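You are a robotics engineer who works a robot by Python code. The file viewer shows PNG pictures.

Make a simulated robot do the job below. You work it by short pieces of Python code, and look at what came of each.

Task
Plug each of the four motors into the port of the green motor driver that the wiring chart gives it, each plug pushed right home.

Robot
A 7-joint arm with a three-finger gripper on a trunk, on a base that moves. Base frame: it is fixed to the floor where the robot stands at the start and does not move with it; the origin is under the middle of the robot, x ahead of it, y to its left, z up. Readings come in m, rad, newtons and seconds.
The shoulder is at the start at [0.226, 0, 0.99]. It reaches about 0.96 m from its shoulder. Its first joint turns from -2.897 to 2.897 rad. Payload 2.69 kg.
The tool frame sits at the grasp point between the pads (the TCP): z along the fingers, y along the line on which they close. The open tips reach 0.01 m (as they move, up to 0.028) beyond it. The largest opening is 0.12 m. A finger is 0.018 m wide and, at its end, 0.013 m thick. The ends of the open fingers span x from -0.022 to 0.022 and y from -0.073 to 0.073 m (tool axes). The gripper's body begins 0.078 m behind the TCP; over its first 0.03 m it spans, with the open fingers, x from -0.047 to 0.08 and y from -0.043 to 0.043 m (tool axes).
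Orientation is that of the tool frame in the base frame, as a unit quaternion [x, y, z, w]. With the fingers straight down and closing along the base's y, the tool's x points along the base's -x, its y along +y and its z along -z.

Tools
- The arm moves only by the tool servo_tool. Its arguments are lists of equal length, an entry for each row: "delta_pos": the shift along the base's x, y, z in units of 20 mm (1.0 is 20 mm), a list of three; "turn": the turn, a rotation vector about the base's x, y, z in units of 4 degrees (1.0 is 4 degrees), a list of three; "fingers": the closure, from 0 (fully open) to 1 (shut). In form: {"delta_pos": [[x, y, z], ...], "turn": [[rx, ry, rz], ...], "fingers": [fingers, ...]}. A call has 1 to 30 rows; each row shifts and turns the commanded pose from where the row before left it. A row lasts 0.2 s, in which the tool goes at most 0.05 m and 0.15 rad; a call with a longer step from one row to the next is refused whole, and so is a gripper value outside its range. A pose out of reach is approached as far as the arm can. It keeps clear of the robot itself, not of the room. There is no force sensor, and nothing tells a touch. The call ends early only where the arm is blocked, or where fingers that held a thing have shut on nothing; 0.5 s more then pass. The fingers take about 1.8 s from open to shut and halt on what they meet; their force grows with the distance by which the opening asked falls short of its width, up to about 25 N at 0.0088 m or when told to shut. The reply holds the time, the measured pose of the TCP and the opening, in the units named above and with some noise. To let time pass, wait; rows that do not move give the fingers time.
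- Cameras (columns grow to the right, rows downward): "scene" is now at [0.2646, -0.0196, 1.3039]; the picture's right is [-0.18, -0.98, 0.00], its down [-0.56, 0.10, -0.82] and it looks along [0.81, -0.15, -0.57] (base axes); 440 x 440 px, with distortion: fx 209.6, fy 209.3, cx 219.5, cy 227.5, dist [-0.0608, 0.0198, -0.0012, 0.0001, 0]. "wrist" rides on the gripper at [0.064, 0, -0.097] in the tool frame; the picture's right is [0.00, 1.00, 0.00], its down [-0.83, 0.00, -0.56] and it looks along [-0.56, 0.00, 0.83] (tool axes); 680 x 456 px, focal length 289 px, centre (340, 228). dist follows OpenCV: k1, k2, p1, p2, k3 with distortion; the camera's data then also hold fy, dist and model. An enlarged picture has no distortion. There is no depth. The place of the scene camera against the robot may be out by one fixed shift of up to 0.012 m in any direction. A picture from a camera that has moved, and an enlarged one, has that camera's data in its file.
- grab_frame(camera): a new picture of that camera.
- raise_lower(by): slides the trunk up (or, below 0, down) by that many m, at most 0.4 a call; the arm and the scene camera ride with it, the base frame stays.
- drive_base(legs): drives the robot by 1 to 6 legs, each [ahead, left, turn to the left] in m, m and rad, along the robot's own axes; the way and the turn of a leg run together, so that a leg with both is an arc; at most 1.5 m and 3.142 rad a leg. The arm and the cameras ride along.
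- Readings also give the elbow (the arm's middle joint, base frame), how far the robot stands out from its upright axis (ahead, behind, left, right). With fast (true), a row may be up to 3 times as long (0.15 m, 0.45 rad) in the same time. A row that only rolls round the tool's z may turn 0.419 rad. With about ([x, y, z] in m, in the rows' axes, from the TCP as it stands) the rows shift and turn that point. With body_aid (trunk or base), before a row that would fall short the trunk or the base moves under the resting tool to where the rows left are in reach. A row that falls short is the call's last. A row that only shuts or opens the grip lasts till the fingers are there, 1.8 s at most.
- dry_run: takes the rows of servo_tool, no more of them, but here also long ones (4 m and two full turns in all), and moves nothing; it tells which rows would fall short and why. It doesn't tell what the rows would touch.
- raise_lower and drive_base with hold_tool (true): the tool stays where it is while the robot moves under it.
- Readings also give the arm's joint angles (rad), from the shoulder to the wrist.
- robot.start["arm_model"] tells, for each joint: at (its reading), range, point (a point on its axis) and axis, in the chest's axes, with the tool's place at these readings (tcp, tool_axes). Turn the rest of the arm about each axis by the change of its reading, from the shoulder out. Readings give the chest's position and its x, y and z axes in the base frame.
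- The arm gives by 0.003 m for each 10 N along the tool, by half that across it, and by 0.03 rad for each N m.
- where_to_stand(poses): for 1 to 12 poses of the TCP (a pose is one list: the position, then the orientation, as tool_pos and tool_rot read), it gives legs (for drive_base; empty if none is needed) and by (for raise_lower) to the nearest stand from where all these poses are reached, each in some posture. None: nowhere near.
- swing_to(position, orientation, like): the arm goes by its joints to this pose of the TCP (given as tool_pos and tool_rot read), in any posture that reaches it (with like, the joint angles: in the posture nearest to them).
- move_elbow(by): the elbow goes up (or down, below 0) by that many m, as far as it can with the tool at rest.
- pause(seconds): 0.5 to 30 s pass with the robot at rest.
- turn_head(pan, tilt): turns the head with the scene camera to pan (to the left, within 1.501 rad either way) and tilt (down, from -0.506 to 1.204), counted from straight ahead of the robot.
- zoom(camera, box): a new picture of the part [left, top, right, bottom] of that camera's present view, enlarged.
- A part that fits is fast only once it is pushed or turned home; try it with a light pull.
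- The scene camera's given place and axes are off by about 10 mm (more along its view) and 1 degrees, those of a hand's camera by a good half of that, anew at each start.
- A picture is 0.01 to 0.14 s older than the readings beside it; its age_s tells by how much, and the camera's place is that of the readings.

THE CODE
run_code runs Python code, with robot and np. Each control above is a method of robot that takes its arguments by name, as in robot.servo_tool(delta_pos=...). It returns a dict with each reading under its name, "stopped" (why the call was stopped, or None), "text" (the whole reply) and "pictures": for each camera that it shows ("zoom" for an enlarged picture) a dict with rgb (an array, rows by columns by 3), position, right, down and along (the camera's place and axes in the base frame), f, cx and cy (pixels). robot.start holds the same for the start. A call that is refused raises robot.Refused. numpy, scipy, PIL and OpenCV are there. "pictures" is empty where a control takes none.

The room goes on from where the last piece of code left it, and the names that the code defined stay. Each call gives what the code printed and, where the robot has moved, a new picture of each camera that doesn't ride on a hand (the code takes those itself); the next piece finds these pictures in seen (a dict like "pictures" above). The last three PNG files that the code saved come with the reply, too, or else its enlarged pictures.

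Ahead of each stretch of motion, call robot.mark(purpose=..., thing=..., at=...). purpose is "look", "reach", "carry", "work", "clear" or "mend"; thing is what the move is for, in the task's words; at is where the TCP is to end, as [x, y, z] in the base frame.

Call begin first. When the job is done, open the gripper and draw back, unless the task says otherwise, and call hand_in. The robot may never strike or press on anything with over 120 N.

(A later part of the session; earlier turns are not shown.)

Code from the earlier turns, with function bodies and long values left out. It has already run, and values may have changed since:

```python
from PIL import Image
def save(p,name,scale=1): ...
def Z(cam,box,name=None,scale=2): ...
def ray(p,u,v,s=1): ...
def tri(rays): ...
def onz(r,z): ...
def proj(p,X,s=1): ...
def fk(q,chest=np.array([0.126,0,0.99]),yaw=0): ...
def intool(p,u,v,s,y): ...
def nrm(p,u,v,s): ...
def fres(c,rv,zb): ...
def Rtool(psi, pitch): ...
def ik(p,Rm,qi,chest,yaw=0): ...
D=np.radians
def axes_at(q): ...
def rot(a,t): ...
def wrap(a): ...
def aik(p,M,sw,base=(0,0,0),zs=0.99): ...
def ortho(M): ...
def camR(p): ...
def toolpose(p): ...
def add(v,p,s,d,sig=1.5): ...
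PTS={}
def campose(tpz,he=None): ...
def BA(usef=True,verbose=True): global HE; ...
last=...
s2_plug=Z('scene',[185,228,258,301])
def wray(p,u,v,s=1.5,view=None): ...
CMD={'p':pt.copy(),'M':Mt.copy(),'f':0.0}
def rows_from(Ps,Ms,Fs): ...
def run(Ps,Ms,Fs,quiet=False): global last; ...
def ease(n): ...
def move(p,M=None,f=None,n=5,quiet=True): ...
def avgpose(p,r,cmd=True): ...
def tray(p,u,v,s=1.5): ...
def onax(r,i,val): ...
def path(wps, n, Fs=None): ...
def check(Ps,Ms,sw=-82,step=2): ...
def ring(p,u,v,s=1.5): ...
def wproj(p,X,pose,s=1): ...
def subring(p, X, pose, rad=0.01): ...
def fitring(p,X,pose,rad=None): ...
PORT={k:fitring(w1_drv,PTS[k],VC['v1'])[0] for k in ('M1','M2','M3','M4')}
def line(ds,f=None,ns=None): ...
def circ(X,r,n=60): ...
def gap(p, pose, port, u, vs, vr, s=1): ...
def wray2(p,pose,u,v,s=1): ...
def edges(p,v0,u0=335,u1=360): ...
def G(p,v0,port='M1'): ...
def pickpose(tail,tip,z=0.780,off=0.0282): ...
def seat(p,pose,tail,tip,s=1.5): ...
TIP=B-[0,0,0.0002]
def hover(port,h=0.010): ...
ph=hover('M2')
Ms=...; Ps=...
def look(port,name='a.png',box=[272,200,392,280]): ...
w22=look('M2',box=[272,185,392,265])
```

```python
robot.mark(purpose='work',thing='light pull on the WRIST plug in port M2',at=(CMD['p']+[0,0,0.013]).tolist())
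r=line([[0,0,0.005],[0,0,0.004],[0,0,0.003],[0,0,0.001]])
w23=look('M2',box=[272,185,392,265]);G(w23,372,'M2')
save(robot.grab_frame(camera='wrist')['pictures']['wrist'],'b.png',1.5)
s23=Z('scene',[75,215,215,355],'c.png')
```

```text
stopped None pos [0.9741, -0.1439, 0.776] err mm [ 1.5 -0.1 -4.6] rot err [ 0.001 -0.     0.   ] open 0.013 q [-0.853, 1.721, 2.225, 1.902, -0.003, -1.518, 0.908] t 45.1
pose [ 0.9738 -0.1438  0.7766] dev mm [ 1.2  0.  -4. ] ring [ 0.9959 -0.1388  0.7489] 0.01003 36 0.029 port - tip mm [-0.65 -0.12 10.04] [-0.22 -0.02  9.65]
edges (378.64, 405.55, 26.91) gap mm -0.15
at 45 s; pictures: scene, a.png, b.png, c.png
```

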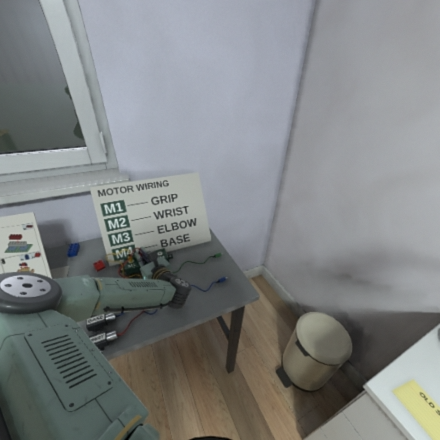

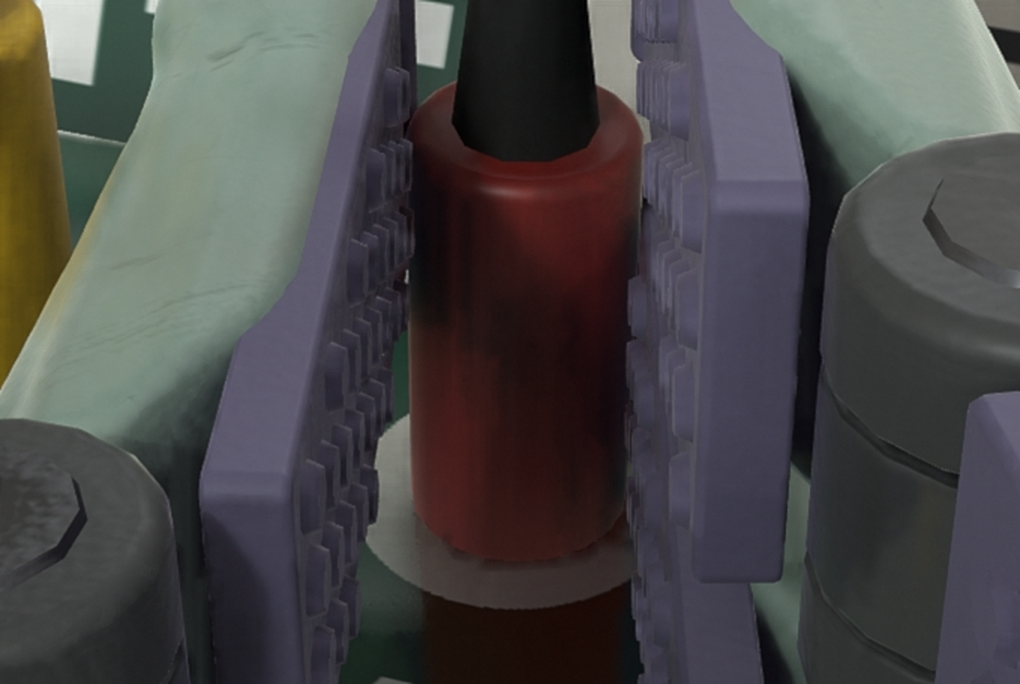

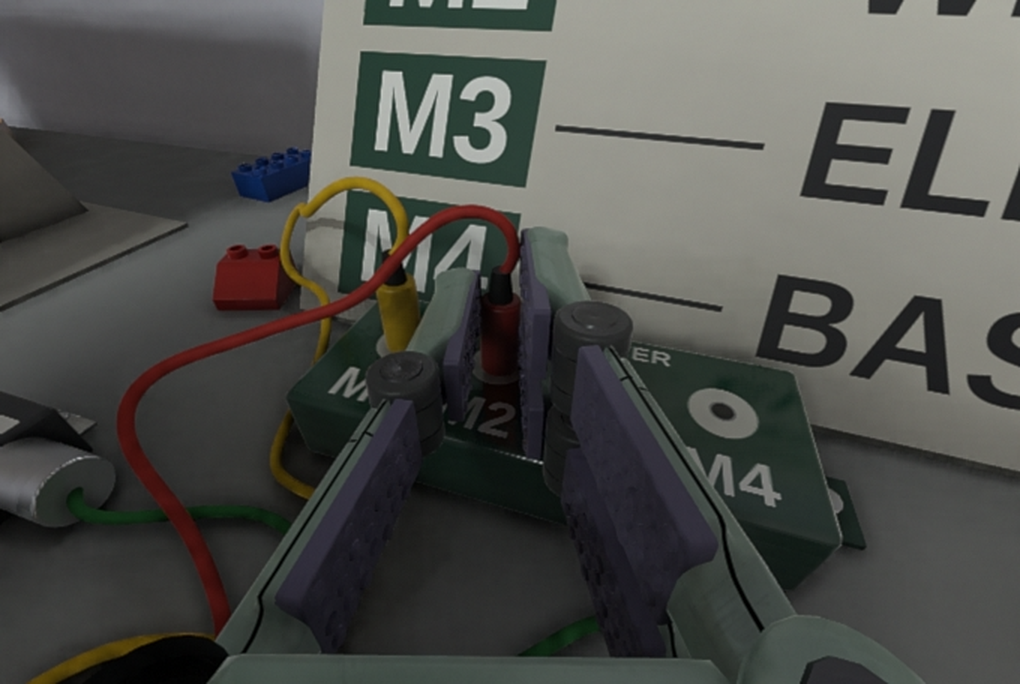

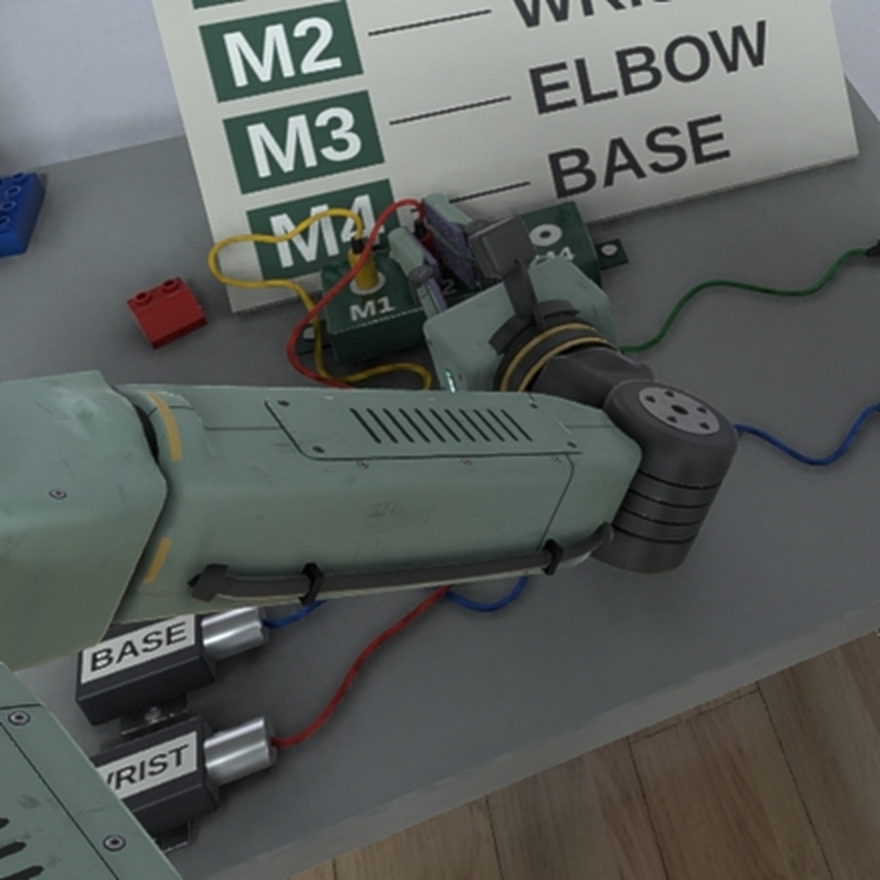

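```python
robot.mark(purpose='clear',thing='plug of the WRIST motor in port M2',at=(CMD['p']+[-0.035,-0.008,0.004]).tolist())
p=CMD['p'].copy()
r=run([p+[0,0,-0.003],p+[0,0,-0.005],p+[0,0,-0.005]],[CMD['M']]*3,[1,1,0.78],True)
w24=look('M2',box=[272,185,392,265]);G(w24,360,'M2')
```

```text
stopped None pos [0.9729, -0.1435, 0.7745] err mm [ 0.3  0.3 -1.1] rot err [-0.002 -0.002  0.   ] open 0.0271 q [-0.845, 1.726, 2.236, 1.901, -0.005, -1.52, 0.894] t 46.0
pose [ 0.9734 -0.1436  0.7746] dev mm [ 0.8  0.2 -1. ] ring [ 0.996  -0.1377  0.7489] 0.01005 54 0.014 port - tip mm [-0.23  0.85 11.94] [-0.05  0.9  11.78]
edges (353.19, 383.81, 30.62) gap mm 0.33
at 46 s; pictures: scene, a.png
```

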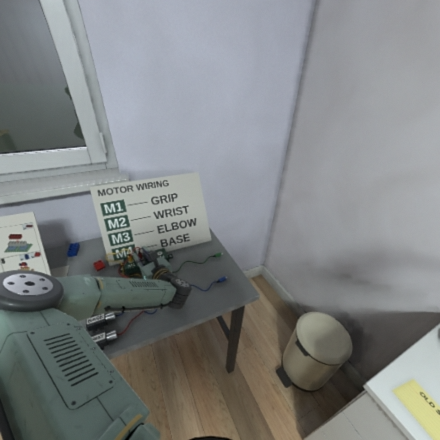

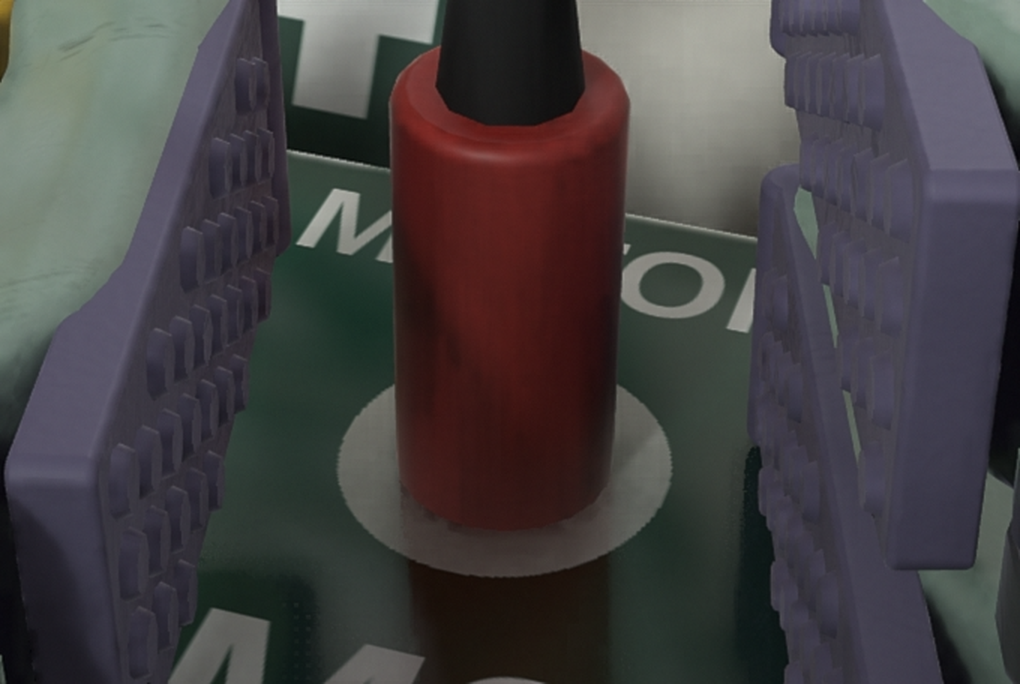

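```python
s24=Z('scene',[185,228,258,301]);Image.fromarray(np.hstack([s2_plug['rgb'],s24['rgb']])).resize((1320,660),Image.LANCZOS).save('a.png')
pp,az=pickpose(PTS['gtail'].copy(),PTS['gtip'].copy());print(pp,az)
p0=CMD['p'].copy()
Ps,Ms=path([(0,p0,12,5),(0.16,p0+[-0.030,-0.010,0.007],12.5,6),(0.52,[0.90,-0.27,0.835],38,48),(0.87,pp+[0.0,0.012,0.020],81,90),(1,pp,az,95)],25)
check(Ps,Ms,-75,3)
```

```text
[ 0.8961 -0.4052  0.78  ] 86.87094351807225
[ 0.969 -0.145  0.776] [-0.96  1.53  2.06  1.9   0.14 -1.51  1.13] 0.5
[ 0.943 -0.154  0.783] [-0.96  1.55  2.06  1.98  0.11 -1.59  1.13] 0.42
[ 0.924 -0.18   0.8  ] [-0.87  1.62  1.97  2.02 -0.19 -1.68  1.15] 0.32
[ 0.908 -0.224  0.823] [-0.72  1.73  1.8   1.9  -0.71 -1.75  1.14] 0.26
[ 0.9   -0.27   0.835] [-0.57  1.79  1.72  1.64 -1.13 -1.75  1.11] 0.26
[ 0.898 -0.317  0.829] [-0.43  1.8   1.73  1.32 -1.44 -1.72  1.03] 0.29
[ 0.897 -0.365  0.815] [-0.34  1.78  1.75  1.07 -1.71 -1.62  0.87] 0.38
[ 0.896 -0.394  0.799] [-0.34  1.76  1.77  1.04 -1.84 -1.49  0.71] 0.41
[ 0.896 -0.405  0.78 ] [-0.36  1.73  1.78  1.06 -1.87 -1.4   0.62] 0.43
max step 0.018063515735755393 0.1417538558977108
every row is in reach
at 46 s; pictures: scene, a.png
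```

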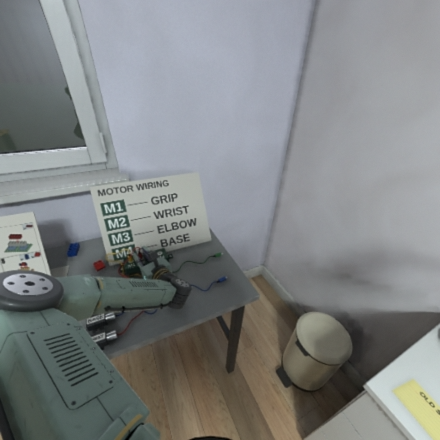

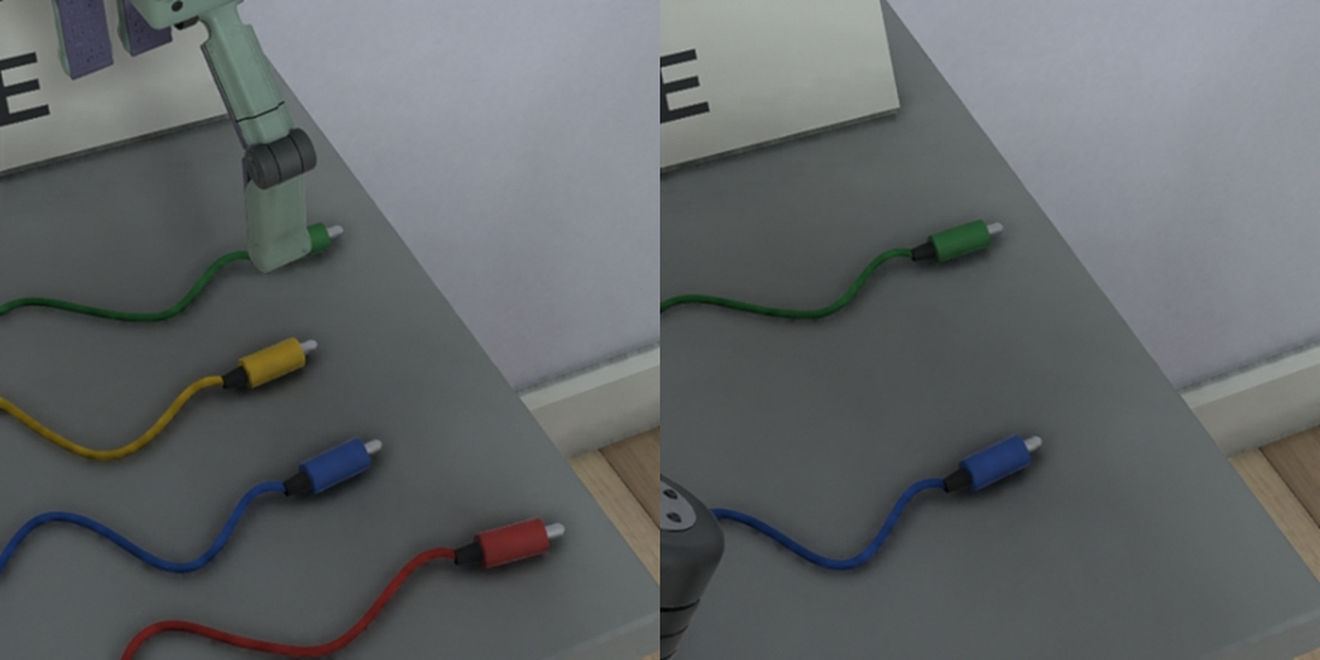

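```python
robot.mark(purpose='reach',thing='plug of the ELBOW motor (green)',at=[pp[0],pp[1],0.7497])
r=run(Ps,Ms,[0.78]*len(Ps),True)
w25=Z('wrist',[275,135,415,229],'a.png',1.5)
s25=Z('scene',[80,205,260,365],'b.png')
pose=avgpose(w25,r);print(pose[0],wproj(w25,[PTS['gtail'],PTS['gtip']],pose,1.5))
```

```text
stopped None pos [0.8966, -0.4045, 0.7785] err mm [ 0.5  0.7 -1.5] rot err [-0.     0.    -0.002] open 0.0271 q [-0.387, 1.506, 1.398, 1.096, -1.484, -1.621, 0.586] t 51.4
[ 0.8964 -0.405   0.7793] [[428.6455 121.0294]
 [432.5666 621.0536]]
at 51 s; pictures: scene, a.png, b.png
```

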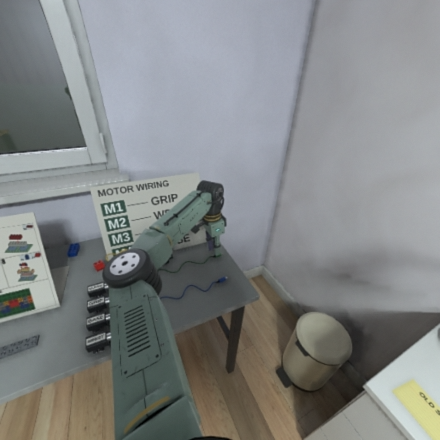

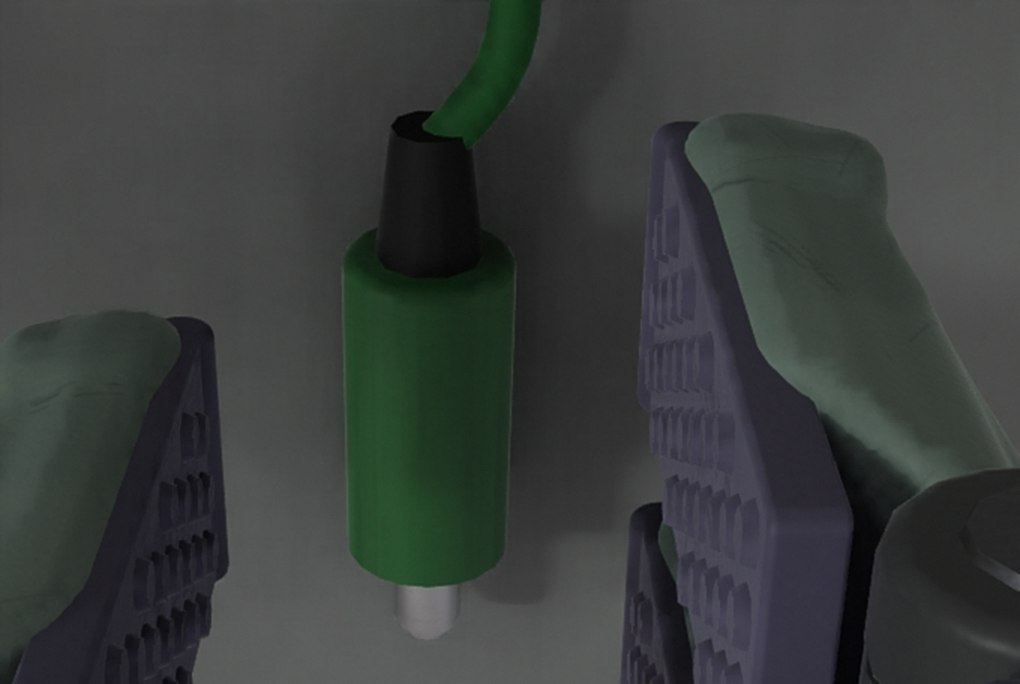

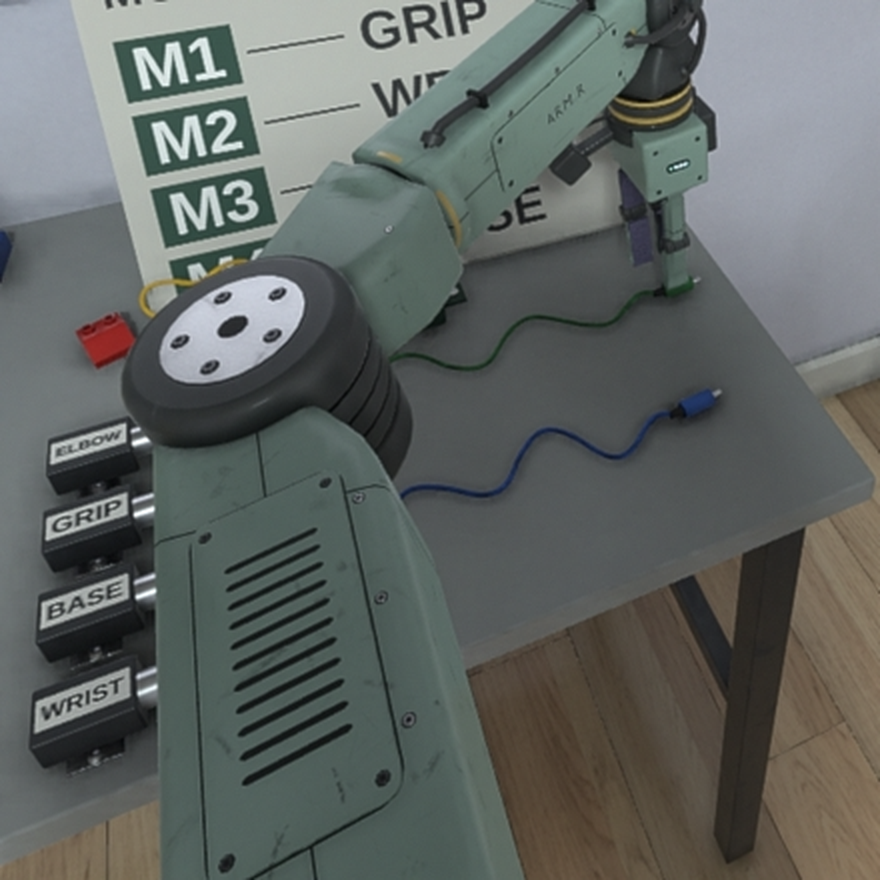

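```python
a,b=seat(w25,pose,(430,127),(428,630));pp,az=pickpose(a,b,0.7500,0.0277);print(a,b,pp,az)
robot.mark(purpose='reach',thing='plug of the ELBOW motor (green)',at=pp.tolist())
r=move(pp,Rtool(D(az),D(95)),0.82,4)
r=move(CMD['p'],None,1.0,1)
w26=Z('wrist',[265,175,405,269],'a.png',1.5);r26=r
print(toolpose(w26)[0],r['elbow'])
save(robot.grab_frame(camera='wrist')['pictures']['wrist'],'b.png',1.5)
```

```text
[ 0.8966 -0.3975  0.7256] [ 0.8936 -0.443   0.7256] [ 0.896  -0.4063  0.75  ] 86.25587863028719
stopped None pos [0.8964, -0.4043, 0.7495] err mm [ 0.4  2.  -0.5] rot err [ 0.002 -0.     0.002] open 0.0216 q [-0.386, 1.464, 1.412, 1.091, -1.452, -1.59, 0.602] t 52.5
stopped None pos [0.896, -0.4046, 0.7494] err mm [-0.   1.7 -0.6] rot err [ 0.001 -0.001  0.   ] open 0.0128 q [-0.386, 1.464, 1.412, 1.093, -1.452, -1.59, 0.6] t 53.3
[ 0.8964 -0.4069  0.7492] [0.6832, -0.0948, 0.9574]
at 53 s; pictures: scene, a.png, b.png
```

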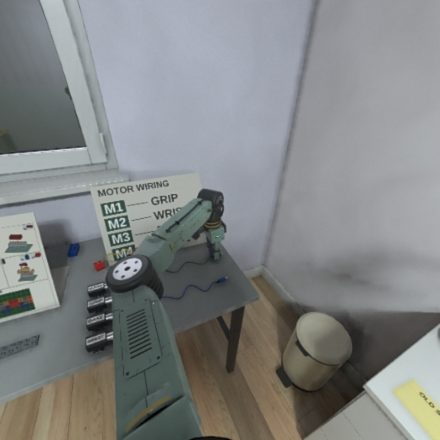

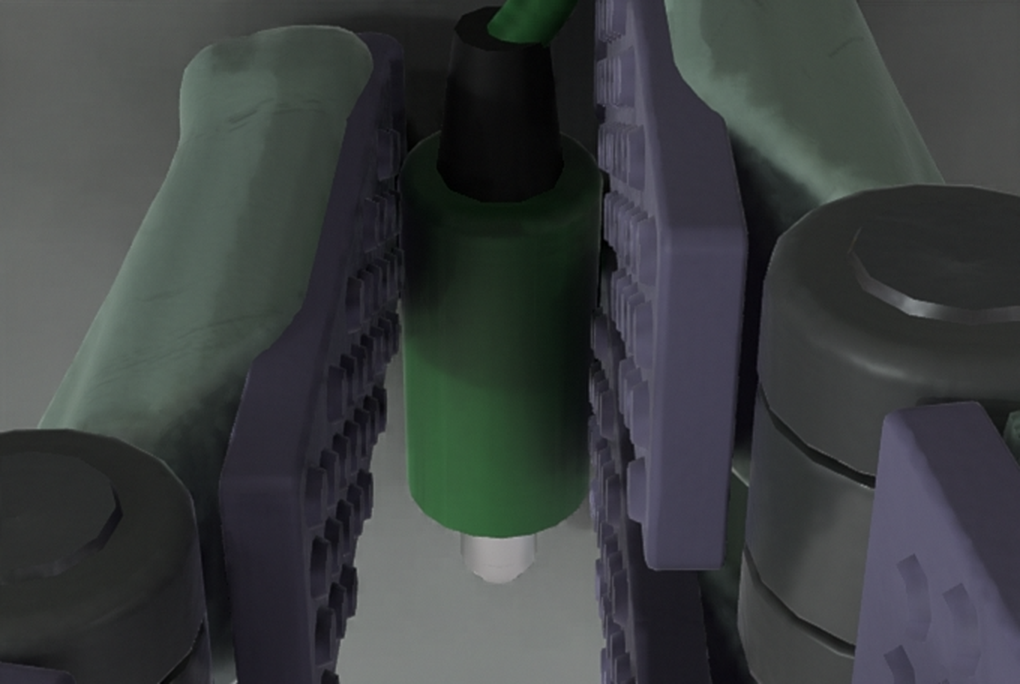

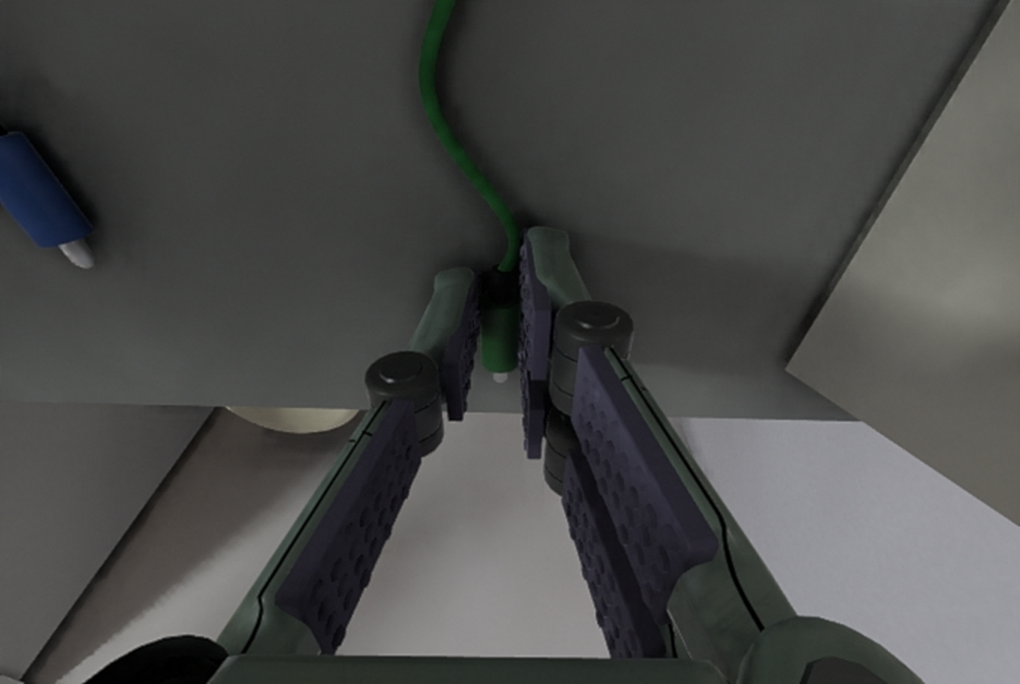

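```python
pose=avgpose(w26,r26,False);a,b=seat(w26,pose,(500,28),(499,572));A=(a-pose[0])@pose[1];B=(b-pose[0])@pose[1];print(a,b,A,B)
TIP=B.copy()
ph=hover('M3');p0=CMD['p'].copy();print(ph)
Ps,Ms=path([(0,p0,az,95),(0.16,p0+[0.0,0.008,0.045],az-3,94),(0.54,[0.905,-0.29,0.86],40,55),(0.87,ph+[-0.008,-0.012,0.025],13,9),(1,ph,12,5)],25)
check(Ps,Ms,-80,3)
```

```text
[ 0.8971 -0.3968  0.7256] [ 0.8938 -0.4421  0.7256] [0.011  0.0003 0.0228] [-0.0342 -0.0001  0.0268]
[ 0.9697 -0.1791  0.7954]
[ 0.896 -0.406  0.755] [-0.37  1.66  1.72  1.06 -1.77 -1.41  0.62] 0.51
[ 0.896 -0.398  0.795] [-0.38  1.71  1.69  1.06 -1.8  -1.48  0.67] 0.45
[ 0.897 -0.376  0.823] [-0.37  1.75  1.67  1.05 -1.74 -1.61  0.83] 0.4
[ 0.9   -0.337  0.847] [-0.4   1.78  1.64  1.18 -1.54 -1.73  1.04] 0.27
[ 0.904 -0.296  0.86 ] [-0.51  1.77  1.62  1.46 -1.26 -1.78  1.17] 0.23
[ 0.918 -0.257  0.855] [-0.65  1.72  1.66  1.73 -0.89 -1.77  1.25] 0.24
[ 0.944 -0.216  0.838] [-0.81  1.63  1.79  1.92 -0.37 -1.68  1.29] 0.33
[ 0.963 -0.19   0.819] [-0.9   1.54  1.91  1.93 -0.01 -1.58  1.26] 0.43
[ 0.97  -0.179  0.795] [-0.91  1.49  1.97  1.88  0.13 -1.55  1.22] 0.46
max step 0.01738780727851546 0.1396162322280049
every row is in reach
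at 53 s; pictures: scene
```

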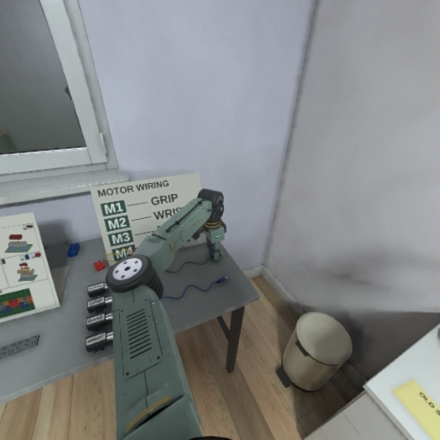

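```python
robot.mark(purpose='carry',thing='plug of the ELBOW motor (green) to port M3',at=ph.tolist())
r=run(Ps,Ms,[1]*len(Ps),True)
save(robot.grab_frame(camera='wrist')['pictures']['wrist'],'b.png',1.5)
s27=Z('scene',[75,215,215,355],'c.png')
w27=look('M3',box=[272,205,392,285])
w27b=Z('wrist',[265,175,405,269])
```

```text
stopped None pos [0.969, -0.179, 0.7966] err mm [-0.7  0.1  1.2] rot err [ 0.001 -0.002 -0.005] open 0.0134 q [-0.761, 1.777, 2.224, 1.904, -0.098, -1.555, 0.89] t 58.8
pose [ 0.9699 -0.1799  0.7962] dev mm [ 0.2 -0.8  0.8] ring [ 0.9945 -0.1745  0.7489] 0.01017 58 0.026 port - tip mm [  1.43   0.54 -10.82] [ 0.39  0.29 -9.7 ]
at 59 s; pictures: scene, b.png, c.png, a.png
```

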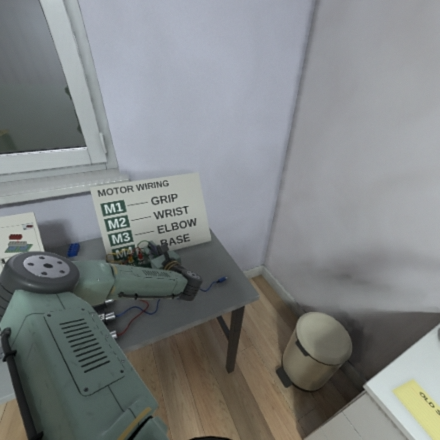

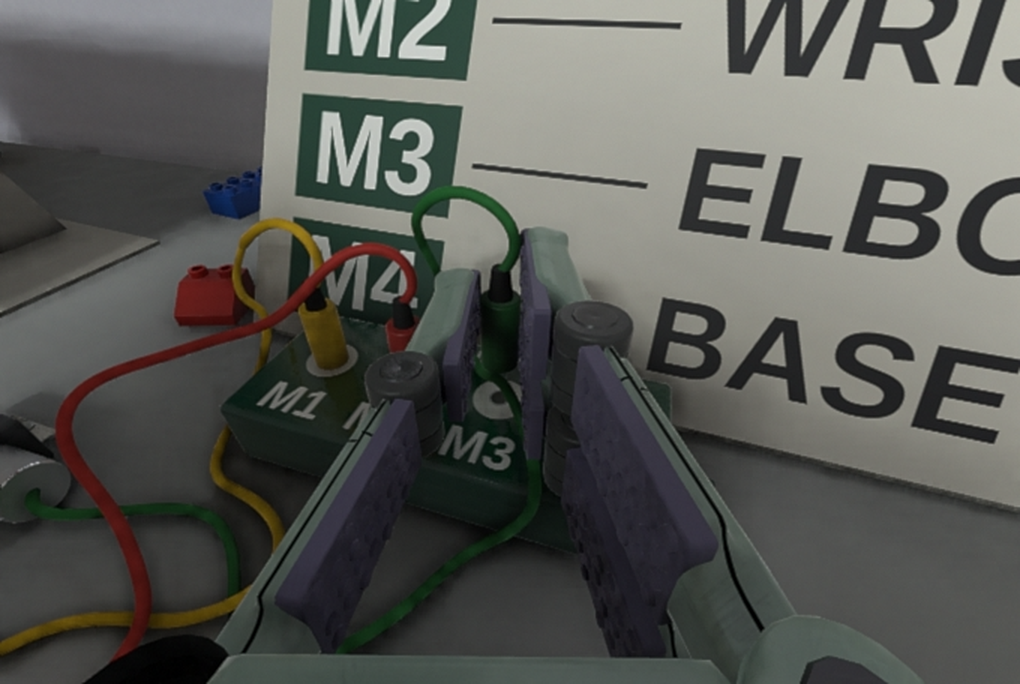

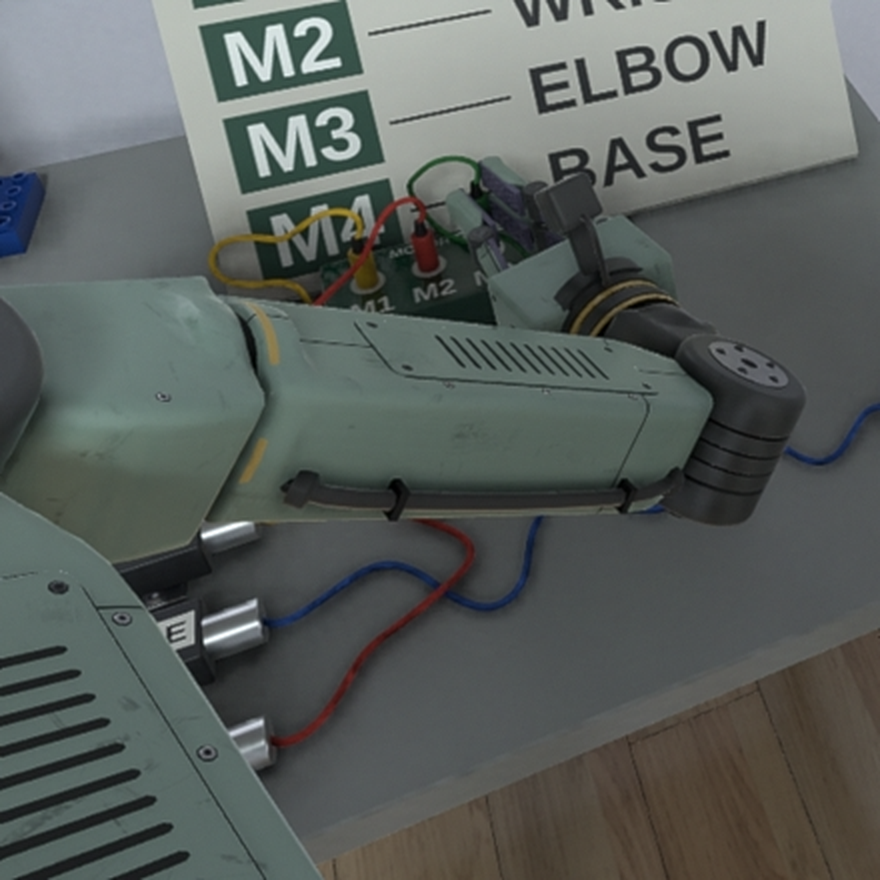

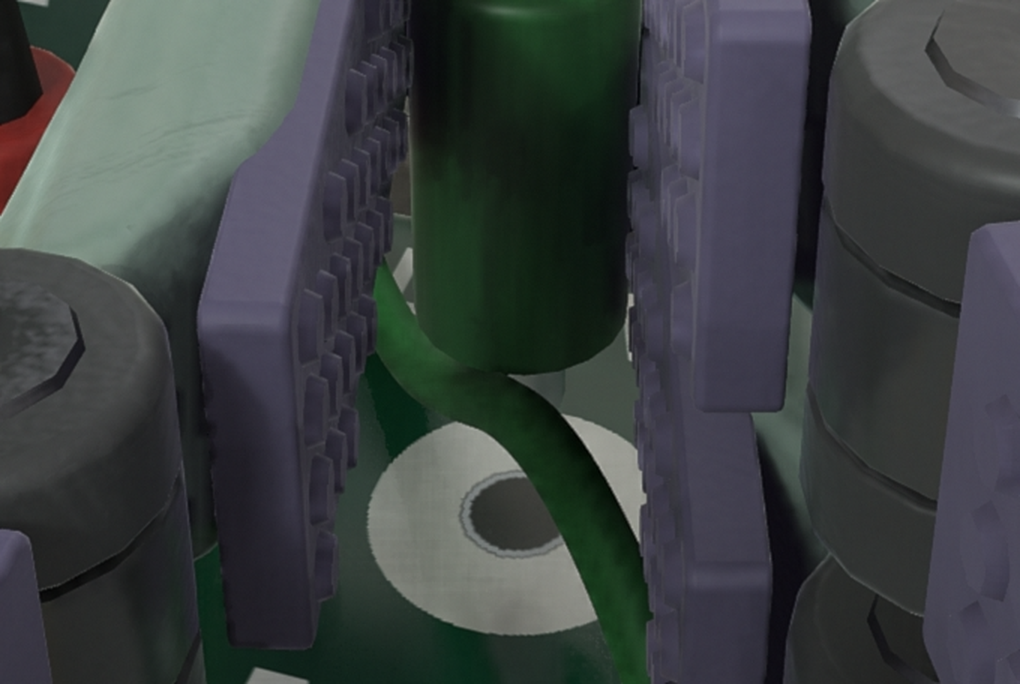

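```python
w27c=Z('wrist',[200,230,440,440],'a.png',2)
w27d=Z('wrist',[230,110,410,230],'b.png',1.5)
s27b=Z('scene',[110,222,170,282],'c.png',2.5)
print(s27b['f'],w27c['f'],w27d['f'])
```

```text
1486.3 627.7 1092.0
at 59 s; pictures: a.png, b.png, c.png
```

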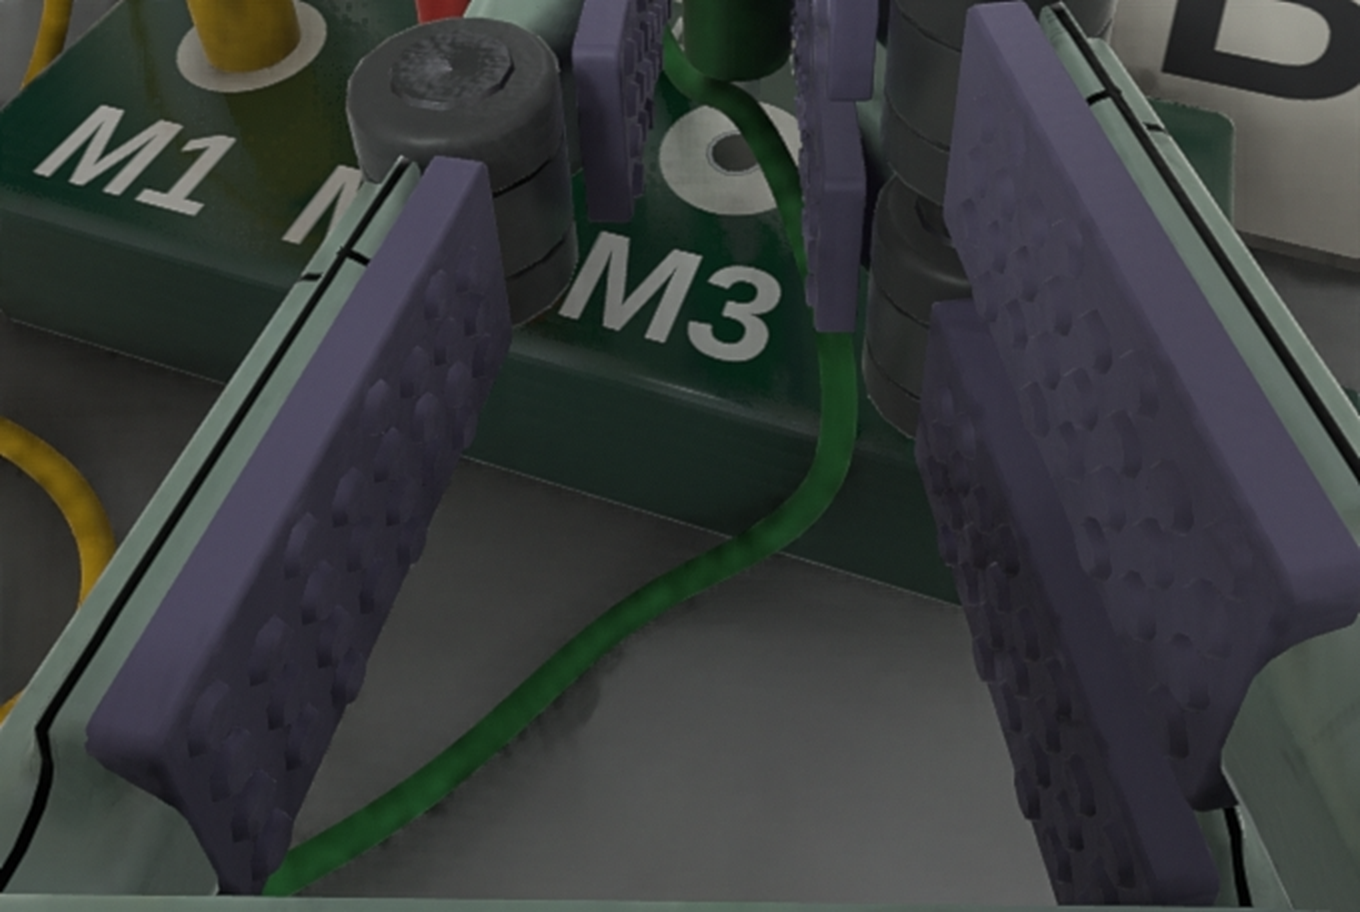

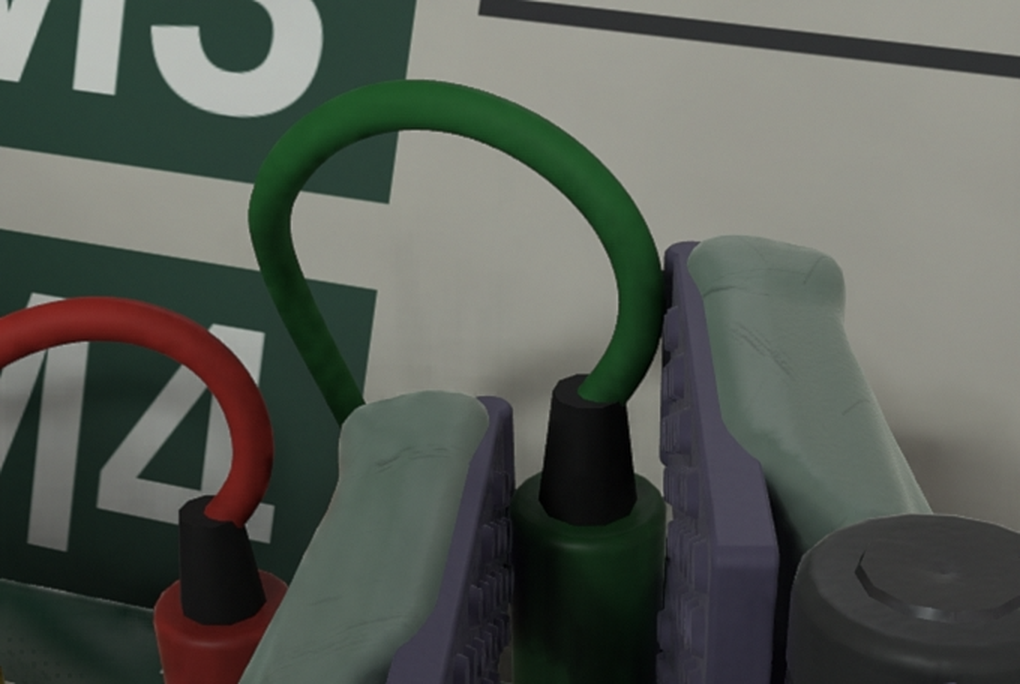

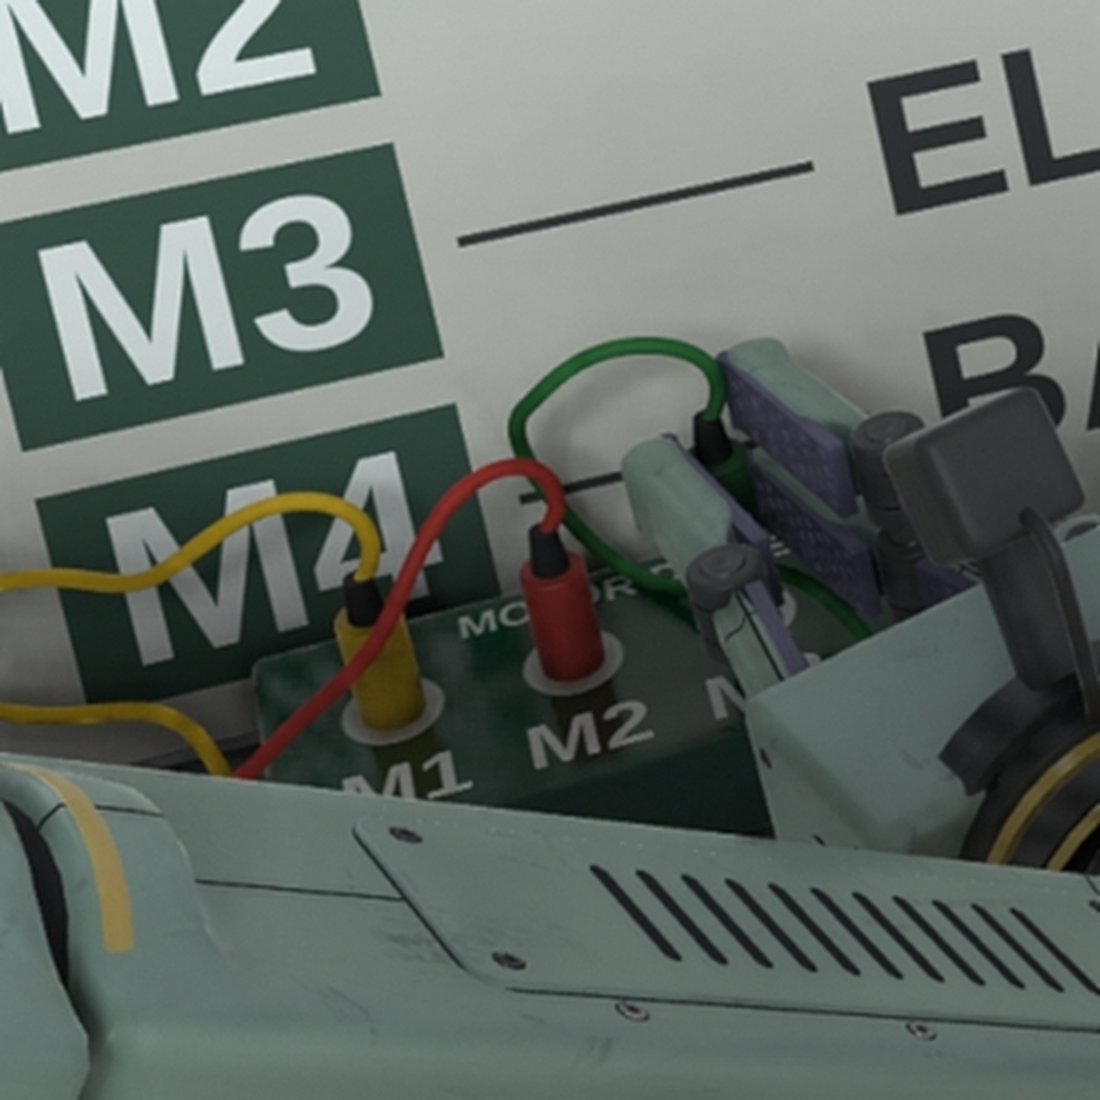

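```python
pose=avgpose(w27,last)
# local scene correction from ports M1, M2
sh=np.mean([np.array(q)-proj(s27b,PORT[k],2.5) for k,q in (('M1',(393,712)),('M2',(573,664)))],0);print(sh)
from scipy.interpolate import splprep,splev
def dense(P,n=300):
    tck,u=splprep(np.array(P,float).T,s=0,k=min(3,len(P)-1));return np.array(splev(np.linspace(0,1,n),tck)).T
sc1=dense([(708,415),(716,380),(690,353),(645,345),(580,363),(535,395),(517,430),(535,480),(570,520),(610,560),(650,580),(685,586)])
sc2=dense([(785,574),(820,591),(850,615),(868,636)])
def match(p,uv,s,curve,lo=0,hi=300):
    rw=wray2(p,pose,*uv,s);best=min(((tri([rw,ray(s27b,*(c-sh),2.5)])) for c in curve[lo:hi]),key=lambda x:x[1][0]);return best
for p,uv,s,cv,lo,hi in [(w27d,(640,290),1.5,sc1,0,40),(w27d,(560,160),1.5,sc1,10,70),(w27d,(420,105),1.5,sc1,30,110),(w27d,(270,215),1.5,sc1,100,180),(w27d,(350,410),1.5,sc1,150,240),(w27,(395,330),1.5,sc1,200,300),(w27,(560,470),1.5,sc2,0,300),(w27,(620,600),1.5,sc2,0,300),(w27c,(836,345),2,sc2,0,300)]:
    print(uv,match(p,uv,s,cv,lo,hi))
for uv in [(838,420),(800,515),(650,600),(500,730),(280,880)]: print(uv,[onz(wray2(w27c,pose,*uv,2),z) for z in (0.721,0.735,0.75)])
wf=robot.grab_frame(camera='wrist')['pictures']['wrist']
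print('green',[onz(wray2(wf,pose,*uv,1.5),0.722).round(3) for uv in [(100,512),(190,510),(225,540),(235,590)]])
print('yellow',[onz(wray2(wf,pose,*uv,1.5),0.722).round(3) for uv in [(0,648),(100,622),(200,615),(245,595),(275,535),(218,470)]])
print('tip',pose[0]+pose[1]@TIP,'front edge',onz(wray2(w27c,pose,740,410,2),0.749),onz(wray2(w27c,pose,100,232,2),0.749))
```

```text
[-32.2273 -43.7543]
(640, 290) (array([ 0.991 , -0.1795,  0.8149]), [0.0, 0.0])
(560, 160) (array([ 0.9835, -0.1755,  0.8269]), [0.0001, 0.0001])
(420, 105) (array([ 0.9924, -0.1633,  0.8264]), [0.0, 0.0])
(270, 215) (array([ 1.0046, -0.1454,  0.8113]), [0.0, 0.0])
(350, 410) (array([ 1.0249, -0.142 ,  0.781 ]), [0.0, 0.0])
(395, 330) (array([ 1.0098, -0.1613,  0.7493]), [0.0001, 0.0001])
(560, 470) (array([ 0.9744, -0.1815,  0.7726]), [0.0014, 0.0014])
(620, 600) (array([ 0.9698, -0.1854,  0.7703]), [0.0, 0.0])
(836, 345) (array([ 0.958 , -0.1926,  0.7636]), [0.0, 0.0])
(838, 420) [array([ 0.9766, -0.1916,  0.721 ]), array([ 0.9678, -0.1924,  0.735 ]), array([ 0.9584, -0.1934,  0.75  ])]
(800, 515) [array([ 0.9628, -0.1892,  0.721 ]), array([ 0.9553, -0.1903,  0.735 ]), array([ 0.9473, -0.1915,  0.75  ])]
(650, 600) [array([ 0.9489, -0.1741,  0.721 ]), array([ 0.9427, -0.1767,  0.735 ]), array([ 0.9362, -0.1794,  0.75  ])]
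(500, 730) [array([ 0.9321, -0.1623,  0.721 ]), array([ 0.9275, -0.166 ,  0.735 ]), array([ 0.9227, -0.1699,  0.75  ])]
(280, 880) [array([ 0.9146, -0.1461,  0.721 ]), array([ 0.9117, -0.1513,  0.735 ]), array([ 0.9086, -0.1569,  0.75  ])]
green [array([ 0.934, -0.041,  0.722]), array([ 0.942, -0.072,  0.722]), array([ 0.935, -0.092,  0.722]), array([ 0.922, -0.106,  0.722])]
yellow [array([ 0.894, -0.052,  0.722]), array([ 0.905, -0.073,  0.722]), array([ 0.913, -0.101,  0.722]), array([ 0.921, -0.11 ,  0.722]), array([ 0.94 , -0.107,  0.722]), array([ 0.958, -0.07 ,  0.722])]
tip [ 0.993  -0.1747  0.7595] front edge [ 0.958  -0.1829  0.749 ] [ 0.9649 -0.1019  0.749 ]
at 59 s; pictures: none, as the robot has not moved
```

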